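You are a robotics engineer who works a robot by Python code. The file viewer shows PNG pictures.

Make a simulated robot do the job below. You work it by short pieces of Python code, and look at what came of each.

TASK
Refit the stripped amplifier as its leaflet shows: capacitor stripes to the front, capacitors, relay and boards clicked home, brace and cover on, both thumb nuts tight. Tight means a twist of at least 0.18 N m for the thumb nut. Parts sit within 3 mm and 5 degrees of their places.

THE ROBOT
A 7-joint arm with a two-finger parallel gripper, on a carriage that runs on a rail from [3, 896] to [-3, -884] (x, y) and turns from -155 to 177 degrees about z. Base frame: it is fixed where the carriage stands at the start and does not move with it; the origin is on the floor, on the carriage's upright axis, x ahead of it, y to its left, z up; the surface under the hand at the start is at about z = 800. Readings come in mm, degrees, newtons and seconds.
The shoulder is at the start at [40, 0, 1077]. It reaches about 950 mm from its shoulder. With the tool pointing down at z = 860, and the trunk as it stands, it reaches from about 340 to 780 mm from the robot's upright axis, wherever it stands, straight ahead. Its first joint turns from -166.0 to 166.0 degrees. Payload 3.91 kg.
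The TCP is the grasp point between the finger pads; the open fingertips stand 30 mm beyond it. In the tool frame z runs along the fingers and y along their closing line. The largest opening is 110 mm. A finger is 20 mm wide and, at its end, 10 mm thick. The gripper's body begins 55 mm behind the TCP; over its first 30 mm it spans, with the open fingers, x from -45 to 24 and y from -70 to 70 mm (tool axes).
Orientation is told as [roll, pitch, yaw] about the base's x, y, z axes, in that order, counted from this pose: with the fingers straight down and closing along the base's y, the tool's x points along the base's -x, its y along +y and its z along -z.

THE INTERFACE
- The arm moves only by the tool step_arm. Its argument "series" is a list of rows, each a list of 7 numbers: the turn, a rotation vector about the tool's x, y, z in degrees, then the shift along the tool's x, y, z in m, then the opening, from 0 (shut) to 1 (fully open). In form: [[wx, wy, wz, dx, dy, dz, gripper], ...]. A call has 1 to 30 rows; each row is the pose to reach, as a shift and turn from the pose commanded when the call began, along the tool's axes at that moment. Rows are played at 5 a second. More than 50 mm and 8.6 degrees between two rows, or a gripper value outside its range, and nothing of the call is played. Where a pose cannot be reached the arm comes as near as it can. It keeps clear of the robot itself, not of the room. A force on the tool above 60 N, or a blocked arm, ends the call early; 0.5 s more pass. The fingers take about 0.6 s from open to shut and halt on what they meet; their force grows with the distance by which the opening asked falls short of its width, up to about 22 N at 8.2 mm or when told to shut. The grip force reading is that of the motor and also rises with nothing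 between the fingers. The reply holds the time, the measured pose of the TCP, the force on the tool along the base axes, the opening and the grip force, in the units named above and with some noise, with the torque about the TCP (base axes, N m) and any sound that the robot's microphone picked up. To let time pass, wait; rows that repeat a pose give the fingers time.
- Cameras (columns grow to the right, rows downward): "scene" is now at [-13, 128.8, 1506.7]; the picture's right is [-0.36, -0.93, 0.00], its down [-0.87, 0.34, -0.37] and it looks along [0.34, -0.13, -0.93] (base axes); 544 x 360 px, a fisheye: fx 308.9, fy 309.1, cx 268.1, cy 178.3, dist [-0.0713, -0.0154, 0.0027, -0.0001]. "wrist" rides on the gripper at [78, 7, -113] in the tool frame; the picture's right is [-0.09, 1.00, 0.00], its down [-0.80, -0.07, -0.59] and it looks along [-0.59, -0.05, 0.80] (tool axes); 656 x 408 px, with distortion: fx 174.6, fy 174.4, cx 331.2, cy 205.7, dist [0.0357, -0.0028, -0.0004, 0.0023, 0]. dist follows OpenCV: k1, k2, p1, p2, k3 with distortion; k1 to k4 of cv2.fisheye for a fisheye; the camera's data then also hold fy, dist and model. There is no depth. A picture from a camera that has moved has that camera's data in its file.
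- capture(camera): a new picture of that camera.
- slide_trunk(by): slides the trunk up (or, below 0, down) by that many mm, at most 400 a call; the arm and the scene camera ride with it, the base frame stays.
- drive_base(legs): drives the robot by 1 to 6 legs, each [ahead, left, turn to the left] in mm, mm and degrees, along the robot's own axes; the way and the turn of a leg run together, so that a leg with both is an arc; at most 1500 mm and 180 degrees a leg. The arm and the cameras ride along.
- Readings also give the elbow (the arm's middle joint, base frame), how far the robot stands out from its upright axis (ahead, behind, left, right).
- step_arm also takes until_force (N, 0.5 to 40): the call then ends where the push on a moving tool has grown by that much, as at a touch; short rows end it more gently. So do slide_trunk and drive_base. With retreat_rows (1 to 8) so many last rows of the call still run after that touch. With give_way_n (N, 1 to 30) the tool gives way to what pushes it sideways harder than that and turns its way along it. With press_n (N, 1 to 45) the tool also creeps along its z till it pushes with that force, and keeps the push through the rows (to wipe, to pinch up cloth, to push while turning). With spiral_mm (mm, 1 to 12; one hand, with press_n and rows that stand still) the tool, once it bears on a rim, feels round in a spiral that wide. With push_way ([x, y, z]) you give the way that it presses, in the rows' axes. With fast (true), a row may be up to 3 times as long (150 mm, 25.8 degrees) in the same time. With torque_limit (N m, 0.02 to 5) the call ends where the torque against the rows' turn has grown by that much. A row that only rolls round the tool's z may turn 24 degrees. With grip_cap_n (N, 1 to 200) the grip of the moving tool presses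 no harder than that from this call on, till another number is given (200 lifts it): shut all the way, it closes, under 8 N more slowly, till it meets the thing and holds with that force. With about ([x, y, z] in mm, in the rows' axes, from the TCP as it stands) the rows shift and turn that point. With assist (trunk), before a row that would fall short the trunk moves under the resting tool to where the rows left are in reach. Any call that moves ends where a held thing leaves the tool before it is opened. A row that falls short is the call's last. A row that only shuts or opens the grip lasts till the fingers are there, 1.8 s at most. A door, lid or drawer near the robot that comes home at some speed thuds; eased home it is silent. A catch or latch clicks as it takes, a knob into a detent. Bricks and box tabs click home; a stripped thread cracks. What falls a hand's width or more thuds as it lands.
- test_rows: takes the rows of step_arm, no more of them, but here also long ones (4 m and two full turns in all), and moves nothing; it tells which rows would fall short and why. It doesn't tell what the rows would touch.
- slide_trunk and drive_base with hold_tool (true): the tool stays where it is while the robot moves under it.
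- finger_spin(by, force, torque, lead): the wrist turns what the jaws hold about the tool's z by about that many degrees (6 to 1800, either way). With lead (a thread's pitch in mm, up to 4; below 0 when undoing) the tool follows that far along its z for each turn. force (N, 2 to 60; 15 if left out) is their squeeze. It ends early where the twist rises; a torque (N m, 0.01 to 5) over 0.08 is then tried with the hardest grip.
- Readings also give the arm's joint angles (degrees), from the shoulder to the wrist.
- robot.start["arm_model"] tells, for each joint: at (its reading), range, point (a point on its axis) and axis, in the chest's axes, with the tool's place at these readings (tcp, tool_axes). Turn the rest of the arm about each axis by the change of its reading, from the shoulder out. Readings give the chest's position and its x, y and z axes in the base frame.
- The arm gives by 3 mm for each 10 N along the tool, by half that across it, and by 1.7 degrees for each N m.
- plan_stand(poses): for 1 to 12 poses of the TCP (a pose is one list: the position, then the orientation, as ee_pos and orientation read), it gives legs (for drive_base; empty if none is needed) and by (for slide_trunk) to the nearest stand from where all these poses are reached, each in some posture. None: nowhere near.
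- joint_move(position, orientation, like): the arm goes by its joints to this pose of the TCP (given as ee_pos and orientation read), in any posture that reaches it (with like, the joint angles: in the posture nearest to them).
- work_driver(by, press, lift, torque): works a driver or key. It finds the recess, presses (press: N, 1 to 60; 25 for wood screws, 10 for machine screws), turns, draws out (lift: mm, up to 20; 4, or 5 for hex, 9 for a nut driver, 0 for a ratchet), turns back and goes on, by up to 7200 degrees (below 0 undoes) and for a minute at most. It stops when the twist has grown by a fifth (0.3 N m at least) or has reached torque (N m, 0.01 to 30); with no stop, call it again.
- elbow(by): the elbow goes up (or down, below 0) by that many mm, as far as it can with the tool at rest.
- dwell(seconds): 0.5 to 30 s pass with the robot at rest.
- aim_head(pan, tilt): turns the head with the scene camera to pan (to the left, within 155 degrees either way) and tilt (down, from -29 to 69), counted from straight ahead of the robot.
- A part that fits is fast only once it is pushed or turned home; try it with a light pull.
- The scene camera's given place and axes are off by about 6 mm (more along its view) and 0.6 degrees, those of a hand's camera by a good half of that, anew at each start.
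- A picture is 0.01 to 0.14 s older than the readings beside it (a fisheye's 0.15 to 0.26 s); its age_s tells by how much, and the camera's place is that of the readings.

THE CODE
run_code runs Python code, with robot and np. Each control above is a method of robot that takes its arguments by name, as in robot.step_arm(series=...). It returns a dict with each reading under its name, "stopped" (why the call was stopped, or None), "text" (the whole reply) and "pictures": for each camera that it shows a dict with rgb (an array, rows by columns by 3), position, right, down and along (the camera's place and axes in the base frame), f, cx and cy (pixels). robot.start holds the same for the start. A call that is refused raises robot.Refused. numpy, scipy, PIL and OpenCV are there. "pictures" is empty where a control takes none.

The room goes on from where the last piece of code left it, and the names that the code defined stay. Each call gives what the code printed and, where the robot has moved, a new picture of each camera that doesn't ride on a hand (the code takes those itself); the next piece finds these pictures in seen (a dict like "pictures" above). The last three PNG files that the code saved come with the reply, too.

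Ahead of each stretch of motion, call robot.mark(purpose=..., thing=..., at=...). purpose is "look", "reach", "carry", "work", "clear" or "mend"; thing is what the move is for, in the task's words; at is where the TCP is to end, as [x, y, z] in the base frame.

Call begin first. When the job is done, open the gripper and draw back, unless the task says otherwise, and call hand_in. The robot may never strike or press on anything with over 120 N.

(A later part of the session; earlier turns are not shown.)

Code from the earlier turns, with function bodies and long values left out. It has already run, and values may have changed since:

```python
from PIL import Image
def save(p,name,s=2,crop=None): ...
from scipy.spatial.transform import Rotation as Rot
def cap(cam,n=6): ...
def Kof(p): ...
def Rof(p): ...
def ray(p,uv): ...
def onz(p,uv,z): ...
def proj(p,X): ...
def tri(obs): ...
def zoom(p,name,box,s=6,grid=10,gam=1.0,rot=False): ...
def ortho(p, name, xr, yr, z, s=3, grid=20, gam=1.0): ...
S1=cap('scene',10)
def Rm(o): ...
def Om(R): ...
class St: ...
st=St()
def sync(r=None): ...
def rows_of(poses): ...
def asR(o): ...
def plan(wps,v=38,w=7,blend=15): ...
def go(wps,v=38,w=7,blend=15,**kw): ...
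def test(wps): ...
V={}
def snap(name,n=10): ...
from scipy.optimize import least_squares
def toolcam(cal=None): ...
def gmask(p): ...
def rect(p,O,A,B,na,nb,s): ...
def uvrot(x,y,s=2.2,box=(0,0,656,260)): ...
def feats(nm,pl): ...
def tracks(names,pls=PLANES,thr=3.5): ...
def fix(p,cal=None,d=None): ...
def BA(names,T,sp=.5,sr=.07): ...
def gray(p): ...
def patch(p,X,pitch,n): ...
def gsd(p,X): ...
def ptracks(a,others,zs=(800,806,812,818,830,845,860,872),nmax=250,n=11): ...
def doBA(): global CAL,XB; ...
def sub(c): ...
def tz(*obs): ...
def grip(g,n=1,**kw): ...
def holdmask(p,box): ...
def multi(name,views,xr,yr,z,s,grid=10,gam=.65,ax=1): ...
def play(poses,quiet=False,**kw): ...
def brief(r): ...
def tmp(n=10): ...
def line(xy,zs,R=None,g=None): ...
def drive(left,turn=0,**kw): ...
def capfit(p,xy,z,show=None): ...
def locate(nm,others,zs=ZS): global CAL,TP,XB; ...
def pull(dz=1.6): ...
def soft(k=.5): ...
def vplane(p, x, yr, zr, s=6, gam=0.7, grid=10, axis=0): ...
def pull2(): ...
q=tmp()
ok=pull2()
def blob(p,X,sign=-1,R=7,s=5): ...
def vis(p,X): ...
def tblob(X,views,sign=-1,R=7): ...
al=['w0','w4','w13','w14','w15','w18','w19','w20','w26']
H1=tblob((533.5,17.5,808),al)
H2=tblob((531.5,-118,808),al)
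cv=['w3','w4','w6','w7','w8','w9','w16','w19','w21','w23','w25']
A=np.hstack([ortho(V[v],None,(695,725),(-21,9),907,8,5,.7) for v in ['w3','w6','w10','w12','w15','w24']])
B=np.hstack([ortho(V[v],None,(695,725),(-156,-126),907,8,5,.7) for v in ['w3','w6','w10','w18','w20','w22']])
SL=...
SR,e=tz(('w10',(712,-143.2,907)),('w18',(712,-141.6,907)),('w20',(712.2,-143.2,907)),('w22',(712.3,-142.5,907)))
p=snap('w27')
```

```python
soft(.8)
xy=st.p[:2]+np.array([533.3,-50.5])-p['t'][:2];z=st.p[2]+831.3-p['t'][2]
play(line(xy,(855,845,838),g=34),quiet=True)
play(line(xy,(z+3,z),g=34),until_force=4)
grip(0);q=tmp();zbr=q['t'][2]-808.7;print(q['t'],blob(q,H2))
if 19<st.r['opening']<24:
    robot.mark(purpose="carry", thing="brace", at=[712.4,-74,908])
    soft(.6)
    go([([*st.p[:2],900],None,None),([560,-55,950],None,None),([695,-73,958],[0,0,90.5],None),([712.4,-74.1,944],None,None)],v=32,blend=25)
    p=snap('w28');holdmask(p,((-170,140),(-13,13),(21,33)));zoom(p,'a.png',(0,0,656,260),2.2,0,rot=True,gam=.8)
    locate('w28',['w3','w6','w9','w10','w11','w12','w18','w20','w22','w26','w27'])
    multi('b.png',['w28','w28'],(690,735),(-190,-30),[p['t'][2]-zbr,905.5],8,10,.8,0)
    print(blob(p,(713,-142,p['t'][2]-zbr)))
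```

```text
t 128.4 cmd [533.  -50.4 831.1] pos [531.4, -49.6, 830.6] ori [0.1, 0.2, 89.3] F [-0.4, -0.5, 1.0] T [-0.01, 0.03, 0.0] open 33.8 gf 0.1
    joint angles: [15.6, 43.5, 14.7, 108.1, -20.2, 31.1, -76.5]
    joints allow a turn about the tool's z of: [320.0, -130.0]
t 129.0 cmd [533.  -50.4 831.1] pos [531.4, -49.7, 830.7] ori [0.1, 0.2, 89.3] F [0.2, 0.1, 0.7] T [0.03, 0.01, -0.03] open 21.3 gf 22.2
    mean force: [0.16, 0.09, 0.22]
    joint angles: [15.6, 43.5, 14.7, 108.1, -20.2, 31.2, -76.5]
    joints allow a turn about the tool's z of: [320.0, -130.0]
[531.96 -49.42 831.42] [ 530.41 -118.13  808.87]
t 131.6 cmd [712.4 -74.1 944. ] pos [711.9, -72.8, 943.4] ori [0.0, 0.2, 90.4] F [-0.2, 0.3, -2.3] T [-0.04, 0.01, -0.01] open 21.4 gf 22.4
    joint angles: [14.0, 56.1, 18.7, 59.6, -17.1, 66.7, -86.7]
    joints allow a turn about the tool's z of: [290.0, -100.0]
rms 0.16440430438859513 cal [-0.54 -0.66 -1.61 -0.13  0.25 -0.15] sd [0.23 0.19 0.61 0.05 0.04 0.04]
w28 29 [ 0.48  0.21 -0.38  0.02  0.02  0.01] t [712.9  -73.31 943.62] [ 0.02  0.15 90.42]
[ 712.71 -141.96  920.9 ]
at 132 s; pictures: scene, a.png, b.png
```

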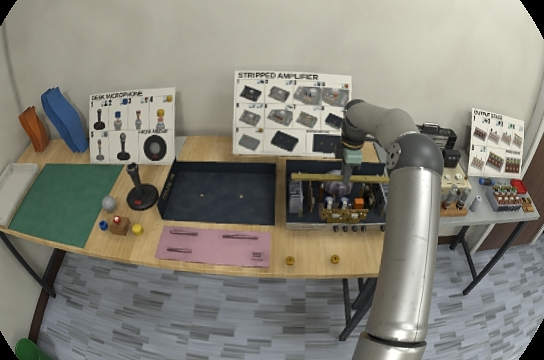

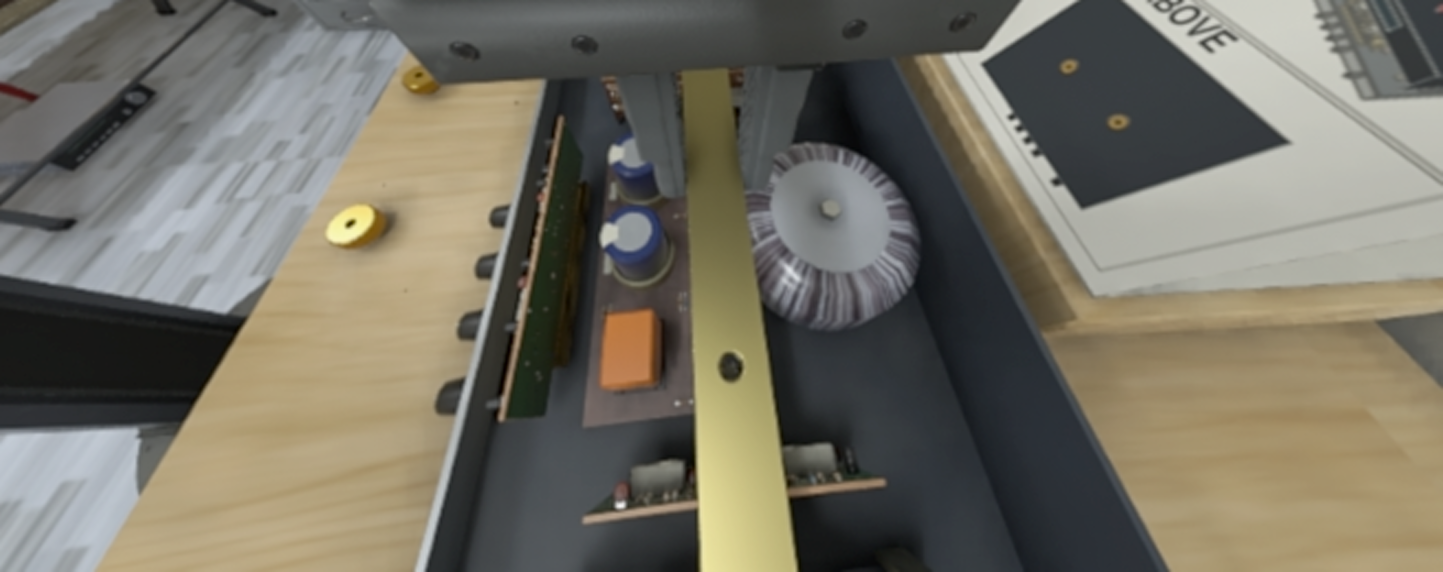

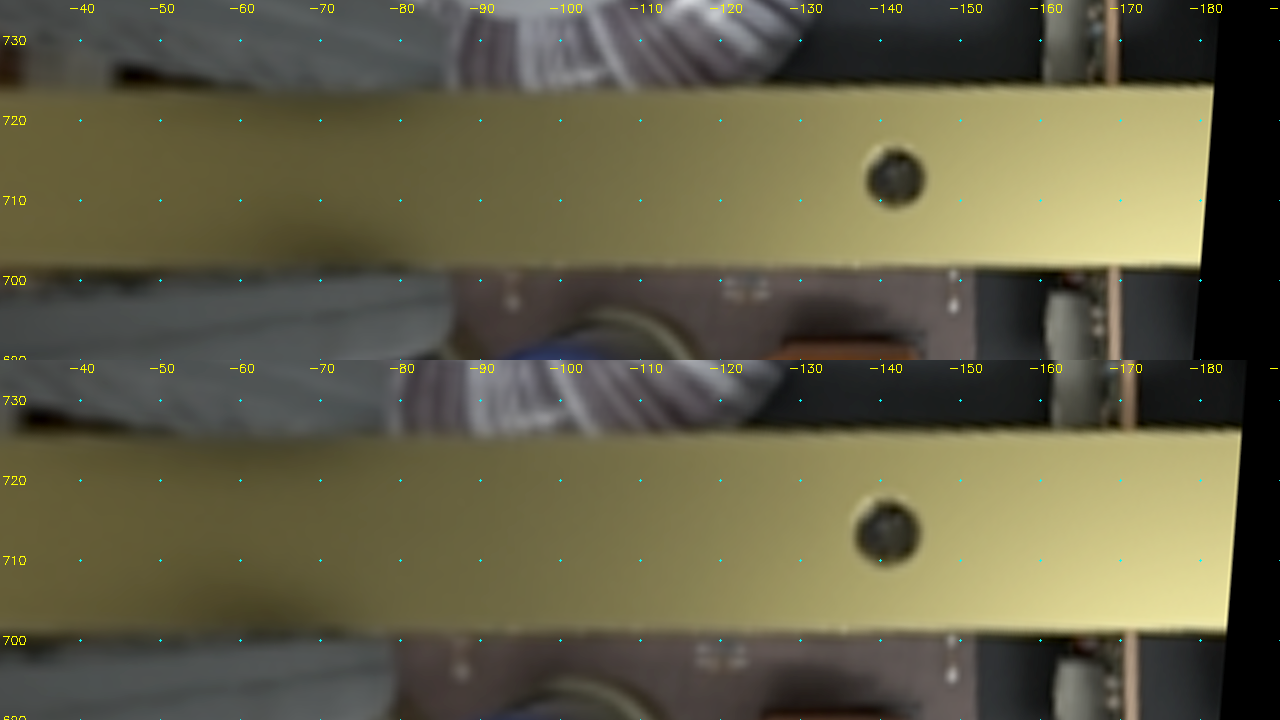

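```python
r=play(line(st.p[:2]+[0,-.2],(941,937,933,929,924,919,914,910,907,905,903),R=[0,0,90.8]),until_force=7)
q=tmp();zoom(q,'a.png',(0,0,656,260),2.2,0,rot=True,gam=.8)
```

```text
t 134.4 cmd [712.4 -74.3 910. ] pos [713.2, -74.5, 910.0] ori [0.0, 0.2, 90.8] F [-0.2, 0.8, 1.2] T [0.06, -0.01, 0.01] open 21.3 gf 22.2
    joint angles: [14.0, 58.5, 18.3, 60.6, -17.6, 63.4, -86.8]
    joints allow a turn about the tool's z of: [290.0, -100.0]
    stopped in row 11: the force on the tool changed by as much as was asked; the commanded pose now lies on the row's line, as far along as the tool got
at 134 s; pictures: scene, a.png
```

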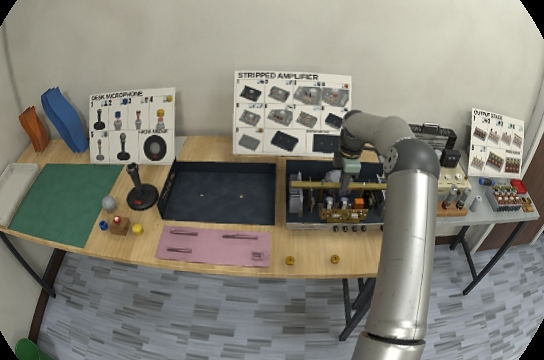

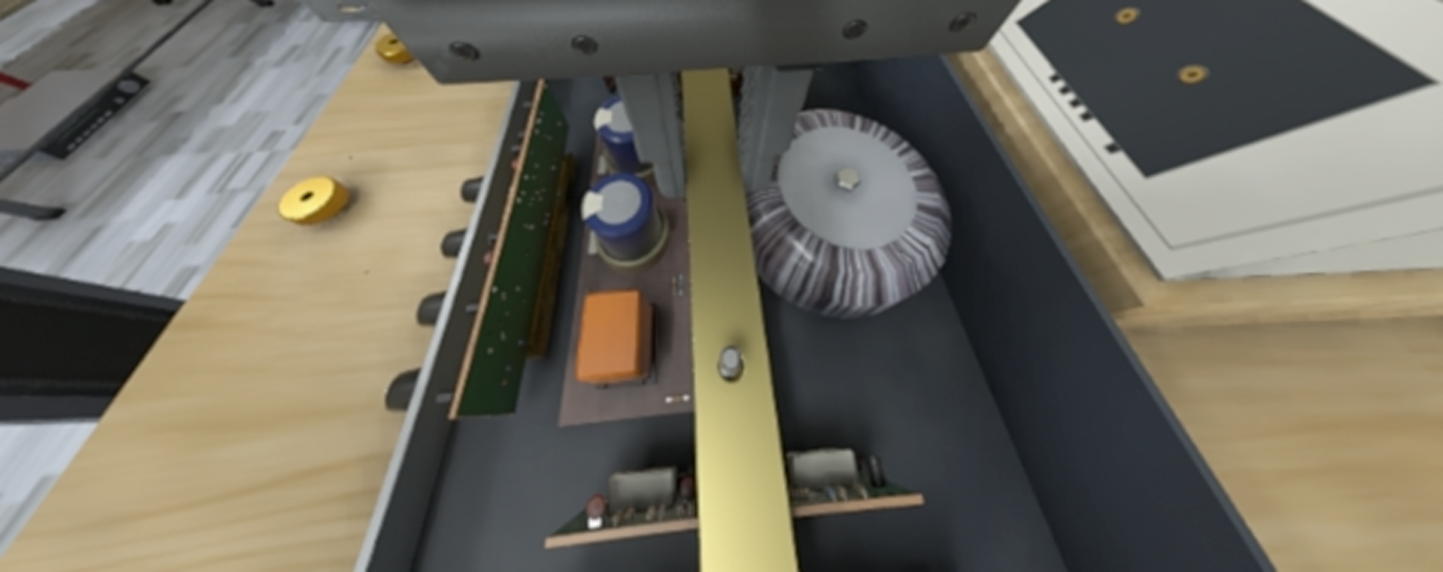

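```python
robot.mark(purpose="clear", thing="brace", at=[712,-60,965])
grip(36,quiet=True);sync()
go([([*st.p[:2],945],None,None),([712,-55,968],None,None)],v=34,blend=20)
p=snap('w29')
zoom(V['w25'],'a.png',(0,0,328,260),4,10,.55)
zoom(V['w8'],'b.png',(328,60,528,260),5,10,.55)
zoom(V['w21'],'c.png',(0,160,300,290),4.5,10,.55)
```

```text
t 136.0 cmd [712. -55. 968.] pos [710.4, -54.9, 967.9] ori [0.0, 0.2, 90.8] F [-0.2, -0.4, 0.3] T [0.0, 0.01, 0.01] open 35.6 gf 0.1
    joint angles: [12.6, 54.0, 19.1, 59.7, -16.7, 68.7, -85.6]
    joints allow a turn about the tool's z of: [290.0, -100.0]
at 136 s; pictures: scene, a.png, b.png, c.png
```

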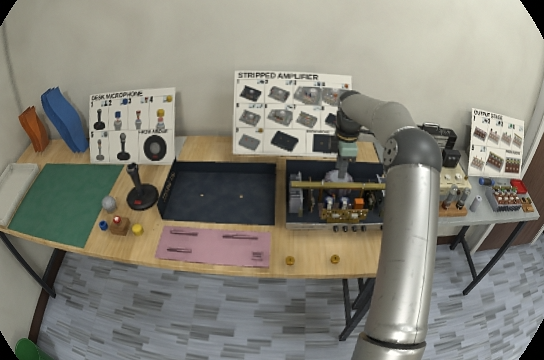

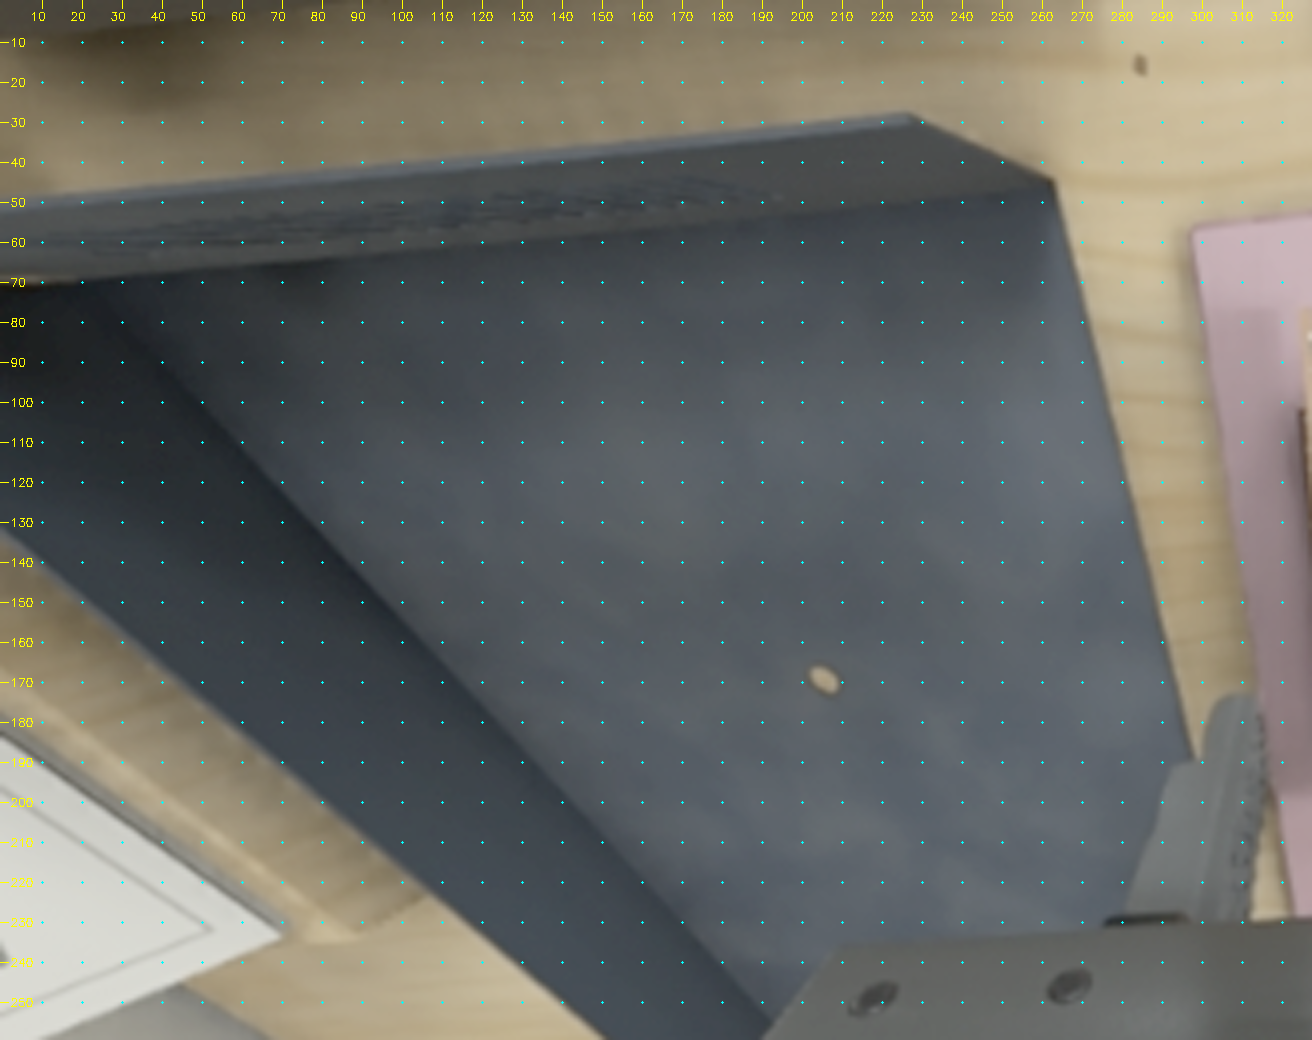

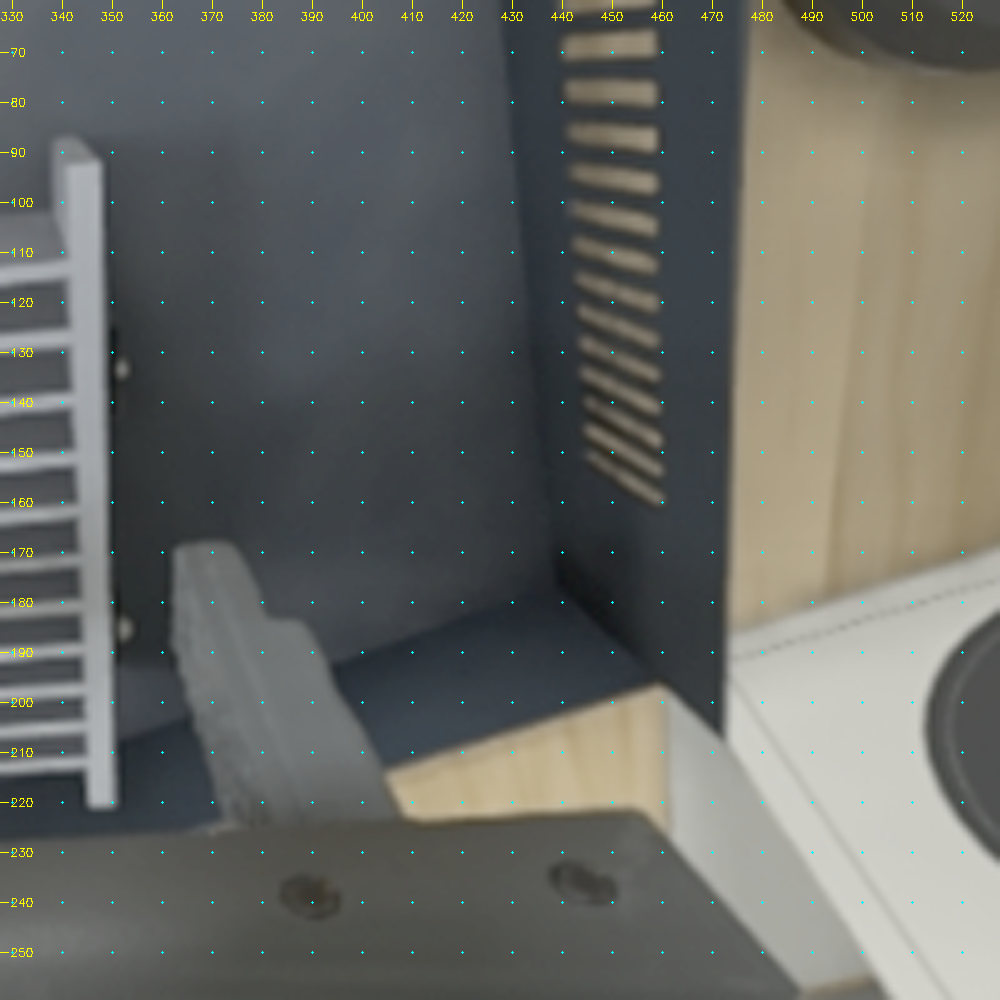

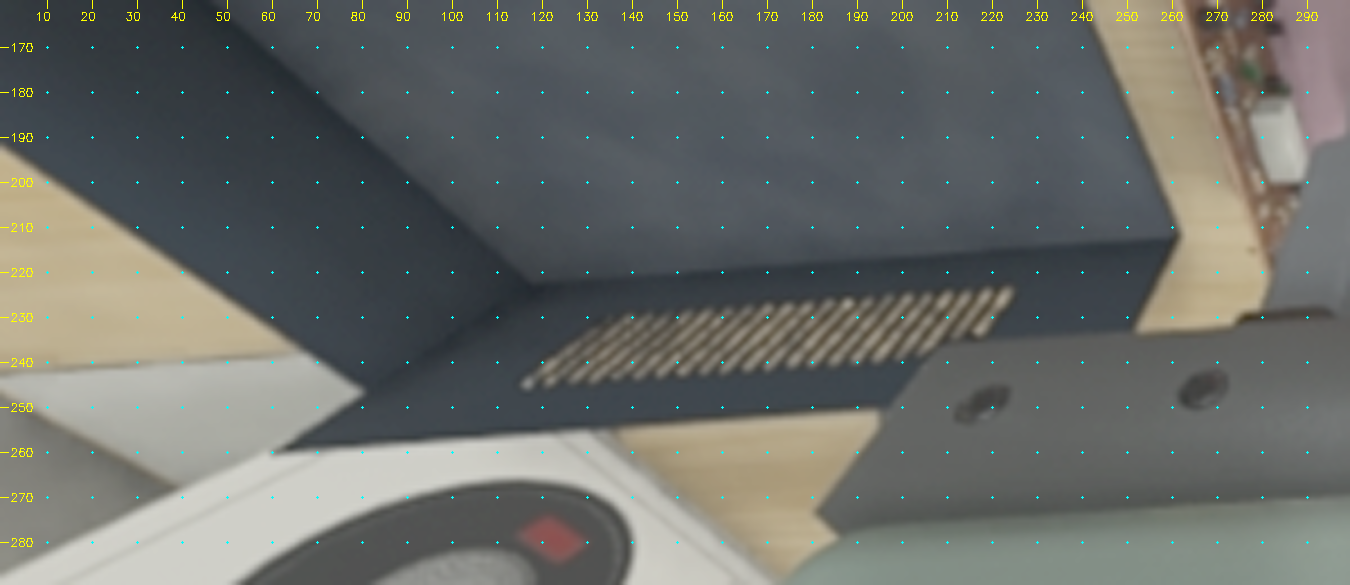

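```python
def tu(*obs): 
    X,e=tri([(V[a],np.array(u,float)) for a,u in obs]);return X.round(1),e
print('near R top',tu(('w25',(227,27.7)),('w19',uvrot(1072,250)),('w9',uvrot(637,540)),('w6',uvrot(518,506))))
print('near R bot',tu(('w25',(263,44.5)),('w19',uvrot(967,296)),('w9',uvrot(657,501)),('w6',uvrot(586,471))))
print('near L bot',tu(('w21',(262,211.5)),('w23',uvrot(602,462)),('w16',uvrot(243,399))))
print('far L top',tu(('w21',(59.5,260.3)),('w8',(472.5,208))))
print('far L frontwall top',tu(('w21',(80.5,246.7)),('w8',(460,196.3))))
print('far L bot inner',tu(('w21',(118,222.5)),('w8',(438.5,176)),('w16',uvrot(121,115)),('w9',uvrot(113,243))))
print('far R frontwall top',tu(('w3',uvrot(667,198)),('w9',uvrot(603,117))))
print('chassis back top R',tu(('w3',uvrot(1092,66)),('w9',uvrot(1074,21))))
print('chassis front top L',tu(('w6',uvrot(658,561)),('w9',uvrot(731,560)),('w19',uvrot(1007,381))))
print('chassis front top R',tu(('w10',uvrot(837,557)),('w12',uvrot(818,465)),('w15',uvrot(1104,200))))
print('leaflet BL',tu(('w3',uvrot(432,216)),('w4',uvrot(359,163)),('w25',(70,233.5))))
print('leaflet BR',tu(('w28',uvrot(1092,295)),('w3',uvrot(922,83))))
multi('a.png',['w8'],(600,950),(420,800),802,2.8,20,.7)
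zoom(V['w29'],'b.png',(0,0,656,260),2.2,0,rot=True,gam=.6)
Image.fromarray(np.vstack([vplane(V['w6'],-250,(570,850),(795,900),4,.55,10,1),vplane(V['w3'],-250,(570,850),(795,900),4,.55,10,1)])).save('c.png')
```

```text
near R top (array([612.7, 138.4, 876.3]), [1.77, 1.24, 0.32, 1.23])
near R bot (array([613.4, 138.3, 804.7]), [1.04, 0.7, 0.66, 0.73])
near L bot (array([610.7, 504.6, 802.6]), [0.39, 0.17, 1.2])
far L top (array([850.4, 505.9, 874.7]), [0.59, 0.65])
far L frontwall top (array([849.1, 505.6, 852.9]), [0.6, 0.65])
far L bot inner (array([846.9, 505.4, 804.6]), [1.12, 1.19, 0.28, 1.44])
far R frontwall top (array([836.6, 142.4, 868.5]), [0.65, 0.59])
chassis back top R (array([ 835.7, -258.8,  882.8]), [0.56, 0.64])
chassis front top L (array([592.3, 103.5, 841.1]), [0.87, 0.17, 0.94])
chassis front top R (array([ 594.6, -256.6,  828.8]), [4.02, 0.91, 3.44])
leaflet BL (array([883.1, 298. , 866.2]), [0.52, 0.55, 1.41])
leaflet BR (array([ 882.7, -121.8,  865.1]), [0.98, 0.36])
at 136 s; pictures: a.png, b.png, c.png
```

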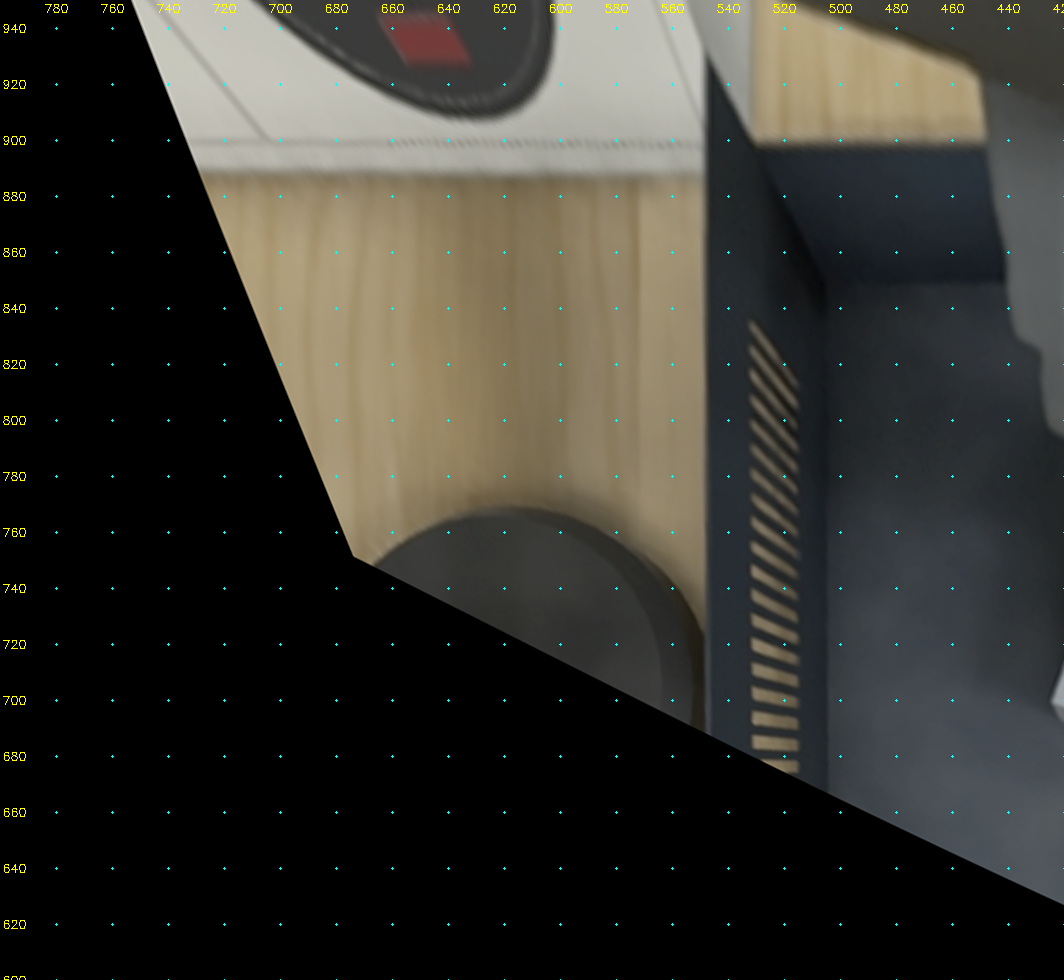

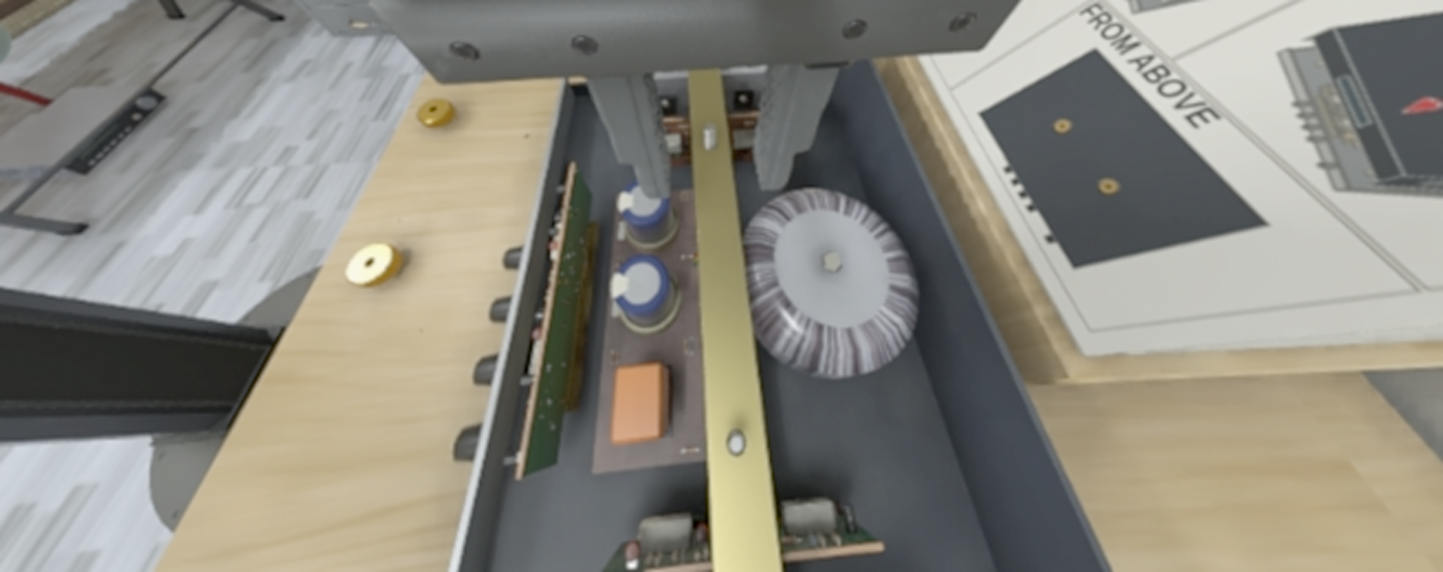

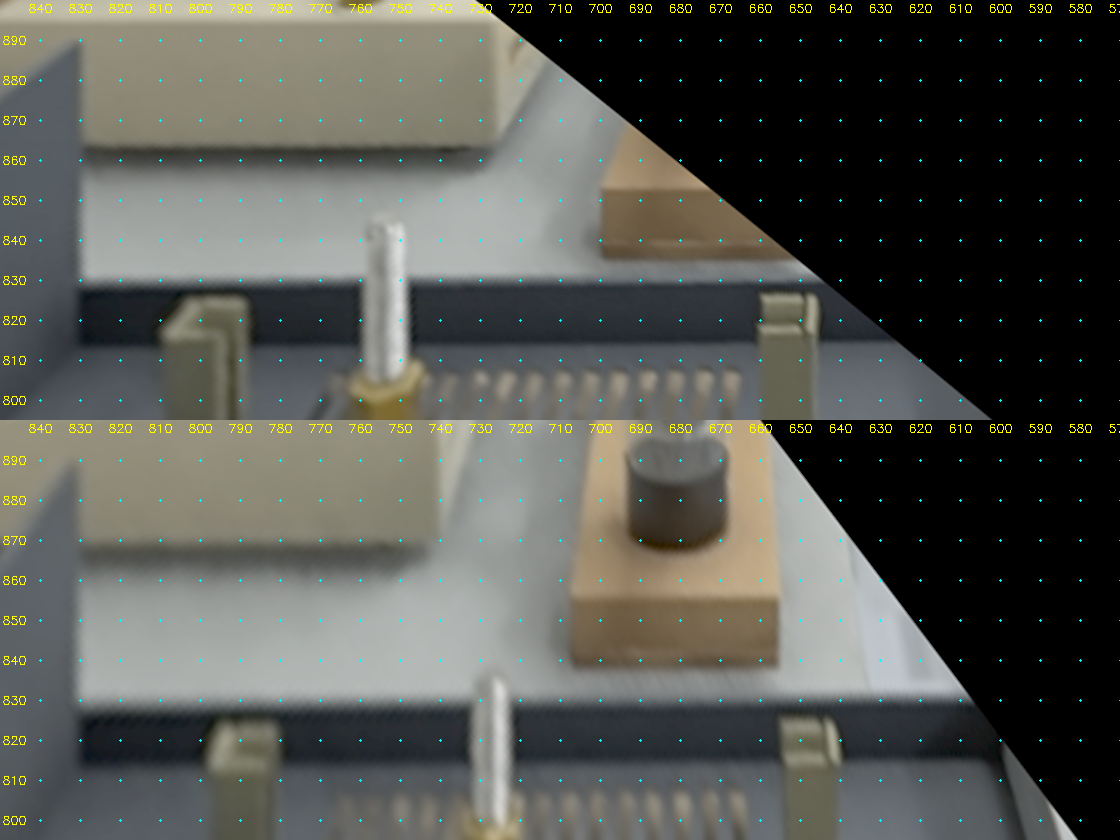

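```python
q=toolcam()
def ont(uv,ax,val):
    d=ray(q,uv)[0];return (q['position']+d*(val-q['position'][ax])/d[ax]).round(1)
for uv in [(563,362),(120,372),(490,263),(180,275),(468,222),(202,235)]: print(uv,ont(uv,0,24),ont(uv,0,30))
for u,x in [((303,131),495),((360,133),495),((297,150),497),((362,157),497)]:
    d=ray(S1,u)[0];print(u,(S1['position']+d*(x-S1['position'][0])/d[0]-[519,44,1103]).round(0))
print(robot.plan_stand(poses=[[770,139,838,0,0,0],[697,139,938,0,-45,0],[574,139,958,0,-90,0],[500,139,965,0,-90,0]])['text'])
for yaw in(90,-90):
    Rf=Rot.from_euler('y',-87,degrees=True).as_matrix()@Rm([0,0,yaw]);print(Om(Rf))
    print(robot.plan_stand(poses=[[581,-74,874,*Om(Rf)],[540,-74,878,*Om(Rf)],[586,322,1050,0,0,yaw]])['text'])
zoom(S1,'a.png',(280,60,400,200),7,0)
```

```text
(563, 362) [  24.    50.7 -102.3] [  30.    45.7 -103.6]
(120, 372) [  24.   -48.8 -102.3] [  30.   -42.6 -103.6]
(490, 263) [ 24.   53.4 -78.5] [ 30.   48.2 -82.5]
(180, 275) [ 24.  -52.8 -77.1] [ 30.  -46.2 -81.3]
(468, 222) [ 24.   58.4 -59.2] [ 30.   52.6 -65.4]
(202, 235) [ 24.  -57.1 -57.1] [ 30.  -50.  -63.5]
(303, 131) [-24.  62. 130.]
(360, 133) [-24. -47. 131.]
(297, 150) [-22.  71.  84.]
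(362, 157) [-22. -62.  73.]
legs: None
by: None
[-87.   0.  90.]
legs: [[1.3, 152.1, 0.0]]
by: 0.0
[ 87.   0. -90.]
legs: [[1.3, 152.1, 0.0]]
by: 0.0
at 136 s; pictures: scene, a.png
```

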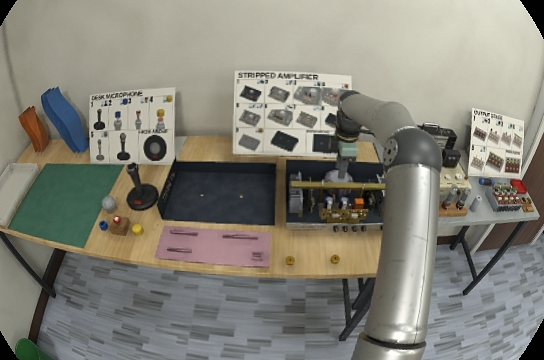

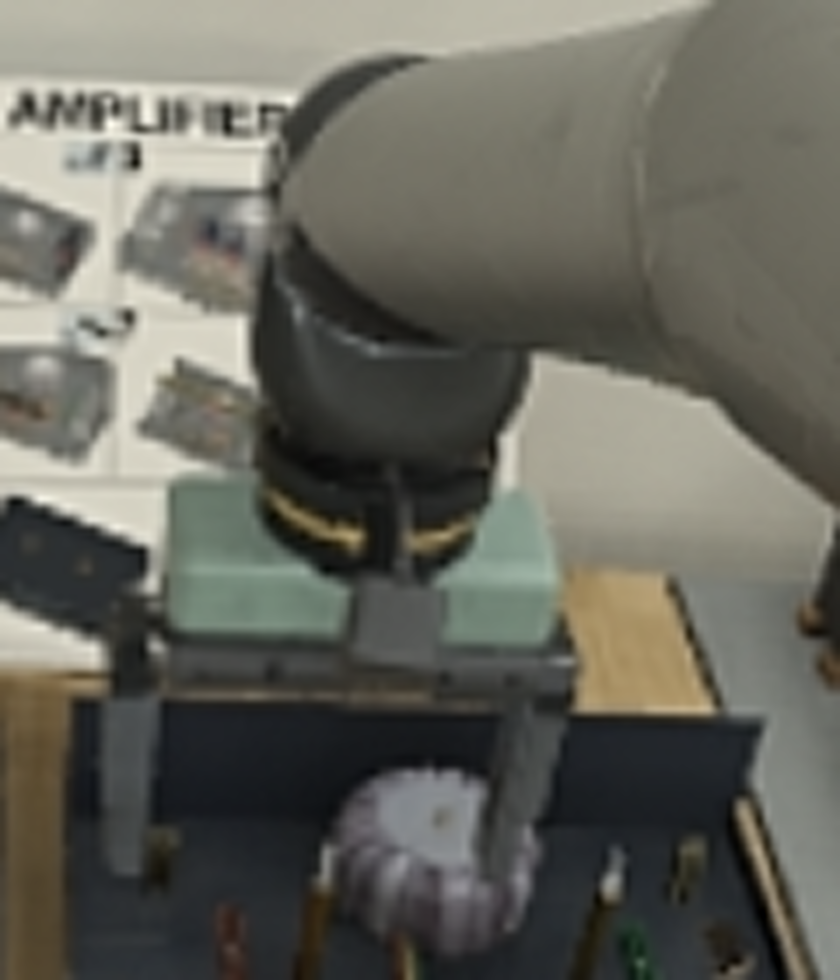

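```python
for ps in [[770,139,838,0,0,0],[760,139,838,0,0,0],[770,139,838,0,-5,0],[697,139,938,0,-45,0],[574,139,958,0,-90,0],[574,139,958,0,-88,0],[500,139,965,0,-88,0],[500,139,965,0,-80,0],[574,139,1070,0,-88,0]]:
    print(ps,robot.plan_stand(poses=[ps])['text'].replace('\n',' '))
AM=robot.start['arm_model']
def fk(qs):
    R=np.eye(3);t=np.zeros(3);pts=[]
    for a,pt,ax,q0 in zip(qs,AM['point'],AM['axis'],AM['at']):
        pts.append(R@pt+t);Q=Rot.from_rotvec(np.array(ax)/np.linalg.norm(ax)*(a-q0),degrees=True).as_matrix()
        t=t+R@(np.array(pt)-Q@pt);R=R@Q
    return R@AM['tcp']+t,R@np.array(AM['tool_axes']).T,np.array(pts)
print(fk(st.r['joint angles'])[0]+st.r['chest position'],st.r['ee_pos'])
def ikp(x,z,pitch,zs=1077):
    f=lambda v:np.r_[(fk([0,v[0],0,v[1],0,v[2],0])[0]-[x,0,z-zs])[[0,2]],(v.sum()-180-pitch)]
    return least_squares(f,[30,90,20]).x.round(1)
for a in [(770,838,0),(697,938,-45),(574,958,-90),(500,965,-90),(574,1070,-90),(586,1050,0),(586,1140,0),(581,874,-87),(555,876,-87)]: print(a,ikp(*a))
```

```text
[770, 139, 838, 0, 0, 0] legs: None by: None
[760, 139, 838, 0, 0, 0] legs: None by: None
[770, 139, 838, 0, -5, 0] legs: None by: None
[697, 139, 938, 0, -45, 0] legs: [] by: 0.0
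[574, 139, 958, 0, -90, 0] legs: [] by: 0.0
[574, 139, 958, 0, -88, 0] legs: [] by: 0.0
[500, 139, 965, 0, -88, 0] legs: [] by: 0.0
[500, 139, 965, 0, -80, 0] legs: [] by: 0.0
[574, 139, 1070, 0, -88, 0] legs: [] by: 0.0
[711.08 -55.41 969.06] [710.4, -54.9, 967.9]
(770, 838, 0) [76.5 33.2 70.3]
(697, 938, -45) [ 38.8 104.7  -8.4]
(574, 958, -90) [ 45.1 135.6 -90.7]
(500, 965, -90) [  43.8  147.8 -101.6]
(574, 1070, -90) [ 24.9 139.2 -74.1]
(586, 1050, 0) [28.  90.6 61.3]
(586, 1140, 0) [24.1 82.  73.9]
(581, 874, -87) [ 57.9 129.  -93.9]
(555, 876, -87) [ 57.8 133.1 -98. ]
at 136 s; pictures: scene
```

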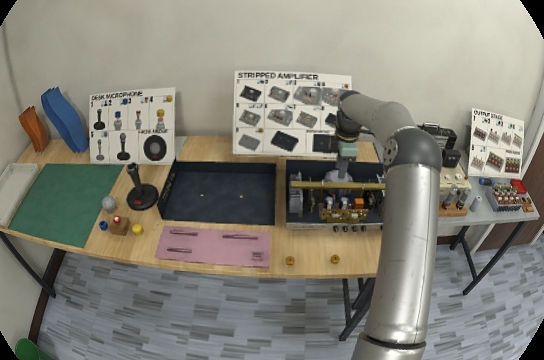

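```python
robot.mark(purpose="reach", thing="cover", at=[765,139.5,838])
drive(152);sync()
def Ry(a): return Rot.from_euler('y',a,degrees=True).as_matrix()
piv=np.array([612.5,139.5,800.]);g0=np.array([765,139.5,838.])
ps=[(np.array([765,139.5,925.]),Rm([0,0,0]),20)]
ps=plan([([765,139.5,925],[0,0,0],20)])[1::2]+ps+[(g0,Rm([0,0,0]),20)]+[(piv+Ry(-a)@(g0-piv),Ry(-a)@Rm([0,0,0]),0) for a in range(6,91,6)]+[(np.array([520,139.5,960.]),Rm([0,-84,0]),20),(np.array([505,139.5,1090.]),Rm([0,-60,0]),20)]
print(len(ps),robot.test_rows(series=rows_of(ps))['text'])
```

```text
t 137.5 cmd [712.9  94.1 967.5] pos [711.3, 94.0, 969.0] ori [0.0, 0.2, 90.8] F [-1.0, -0.3, 0.1] T [0.01, 0.02, 0.0] open 35.6 gf 0.1
    joint angles: [12.5, 54.0, 19.1, 59.5, -16.7, 68.9, -85.6]
[-0.2, 132.9, 0.1] [   0.7  133.9 1076.3] [[1.0, 0.0023, 0.0], [-0.0023, 1.0, -0.0001], [0.0, 0.0001, 1.0]]
26 would fall short: row 26 (row 26: joint 4 at its end (1 is at the shoulder); short by 114.0 mm and 23.0 degrees; another posture of the arm reaches the last pose; with assist the robot looks for a place from which the rows are in reach)
at 138 s; pictures: scene
```

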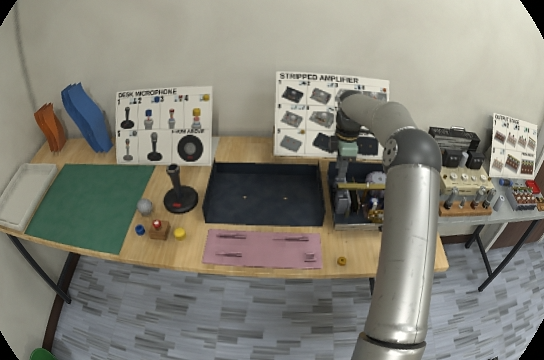

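```python
go([([755,132,960],[0,0,8],22),([765,139.5,922],[0,0,.3],20)],w=8,blend=20)
p=snap('w30');zoom(p,'a.png',(0,0,656,260),2.2,0,rot=True,gam=.6)
multi('b.png',[p,p,p],(660,880),(90,170),[875,802,887],4.5,10,.5);print(p['t'])
```

```text
t 140.7 cmd [765.  139.5 922. ] pos [764.4, 141.1, 920.7] ori [0.1, 0.1, 0.4] F [0.2, 0.6, -0.2] T [0.0, -0.04, 0.02] open 20.4 gf 0.0
    joint angles: [0.2, 68.8, 2.2, 35.6, -2.1, 75.9, 0.9]
    joints allow a turn about the tool's z of: [180.0, -180.0]
[765.54 141.35 921.18]
at 141 s; pictures: scene, a.png, b.png
```

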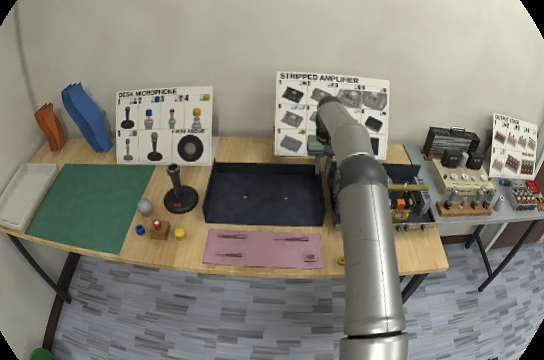

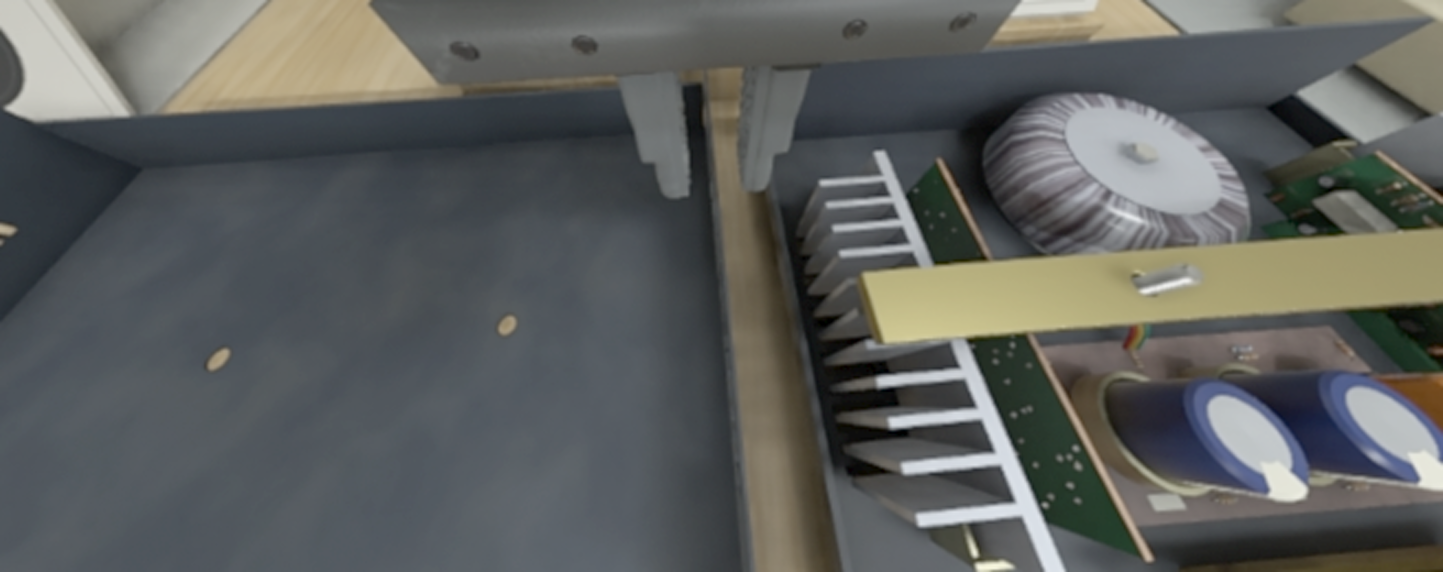

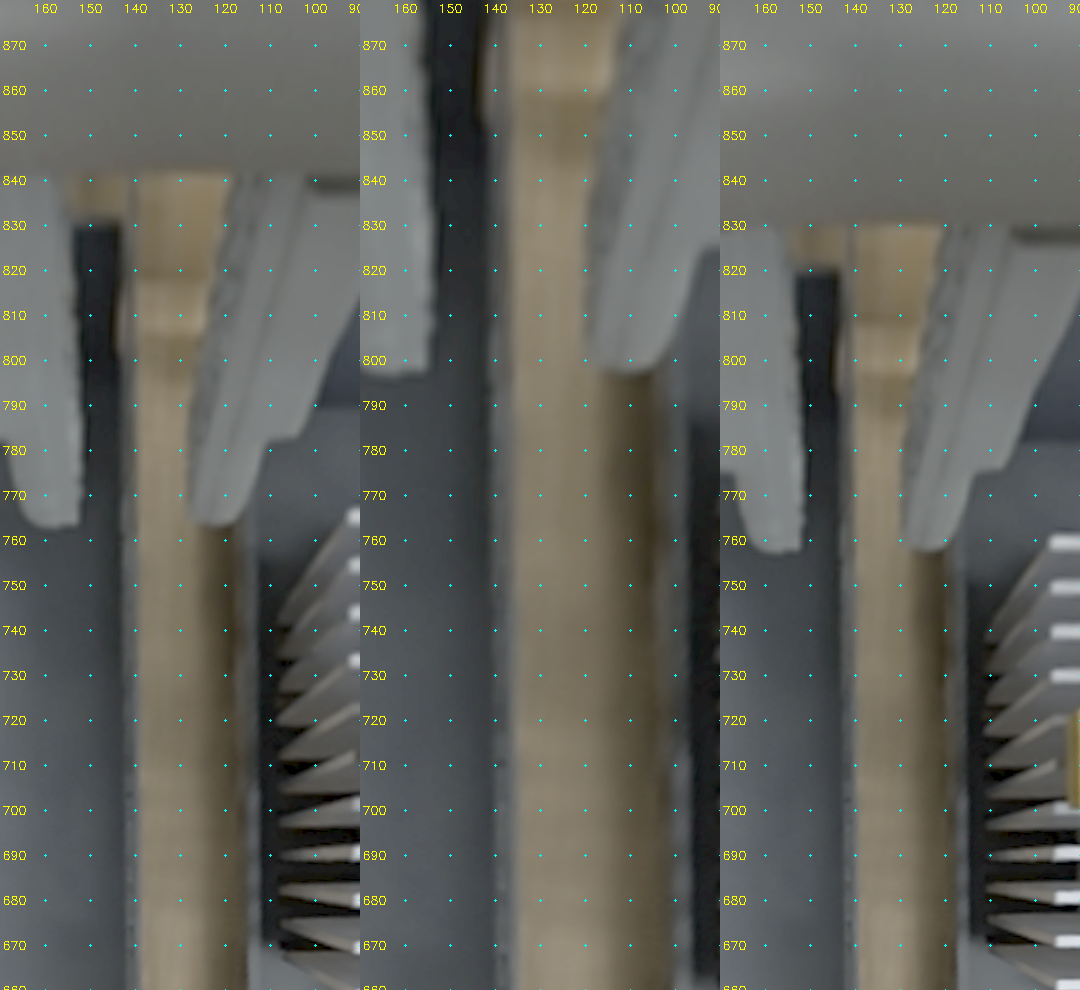

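```python
soft(.8)
go([([765,st.p[1]-.8,838],None,16)],v=28,quiet=True)
grip(0);q0=tmp();print(q0['t'])
if .5<st.r['opening']<4:
    robot.mark(purpose="work", thing="cover", at=[574,140,953])
    g0=st.p.copy();Rg=st.R.copy();piv=g0+(np.array([612.5,140,800.])-q0['t']);piv[1]=g0[1]
    axc=np.array([-np.sin(np.radians(.35)),np.cos(np.radians(.35)),0])
    def tip(a):
        Q=Rot.from_rotvec(-a*axc,degrees=True).as_matrix();return (piv+Q@(g0-piv)+[0,0,1.5*min(1,a/5)],Q@Rg,0)
    play([tip(a) for a in(1,3,6,9,12,15,18,20)])
    r=robot.dwell(seconds=.5);print(r['text'])
    q=tmp();zoom(q0,'a.png',(0,0,656,260),2.2,0,rot=True,gam=.6);zoom(q,'b.png',(0,0,656,260),2.2,0,rot=True,gam=.6)
```

```text
t 142.7 cmd [765. 140. 838.] pos [766.8, 141.0, 838.6] ori [0.1, 0.1, 0.4] F [-0.8, -0.8, -0.7] T [-0.01, -0.03, -0.03] open 2.3 gf 21.7
    mean force: [-0.46, -0.42, -0.04]
    joint angles: [0.2, 75.3, 2.1, 35.4, -2.2, 69.5, 0.8]
    joints allow a turn about the tool's z of: [180.0, -180.0]
[766.99 140.97 838.63]
t 144.9 cmd [742.5 139.8 890. ] pos [743.8, 139.7, 892.1] ori [-0.9, -19.8, 0.5] F [0.1, 0.2, -6.9] T [-0.91, 0.17, -0.26] open 2.4 gf 22.3
    joint angles: [-0.1, 53.1, 0.8, 74.7, -3.0, 32.6, 2.5]
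    joints allow a turn about the tool's z of: [210.0, -210.0]
t: 145.4
ee_pos: [743.8, 139.7, 892.6]
orientation: [-1.1, -20.0, 0.6]
ft_force: [1.0, 0.5, -6.4]
mean force: [0.46, 0.7, -7.29]
torque: [-0.89, 0.18, -0.22]
opening: 2.4
gripper_force: 22.2
joint angles: [-0.1, 53.0, 0.8, 74.8, -3.0, 32.3, 2.4]
elbow: [366.9, 134.2, 1273.5]
trunk travel left (down, up): [-522.0, 68.0]
robot x, y, heading: [-3.2, 131.3, 0.1]
stands out: [766.0, 209.0, 973.0, 1229.0]
chest position: [0.4, 133.5, 1075.3]
chest axes: [[1.0, 0.0023, -0.0005], [-0.0023, 1.0, -0.0001], [0.0005, 0.0001, 1.0]]
head pan, tilt: [2.1, 41.9]
at 145 s; pictures: scene, a.png, b.png
```

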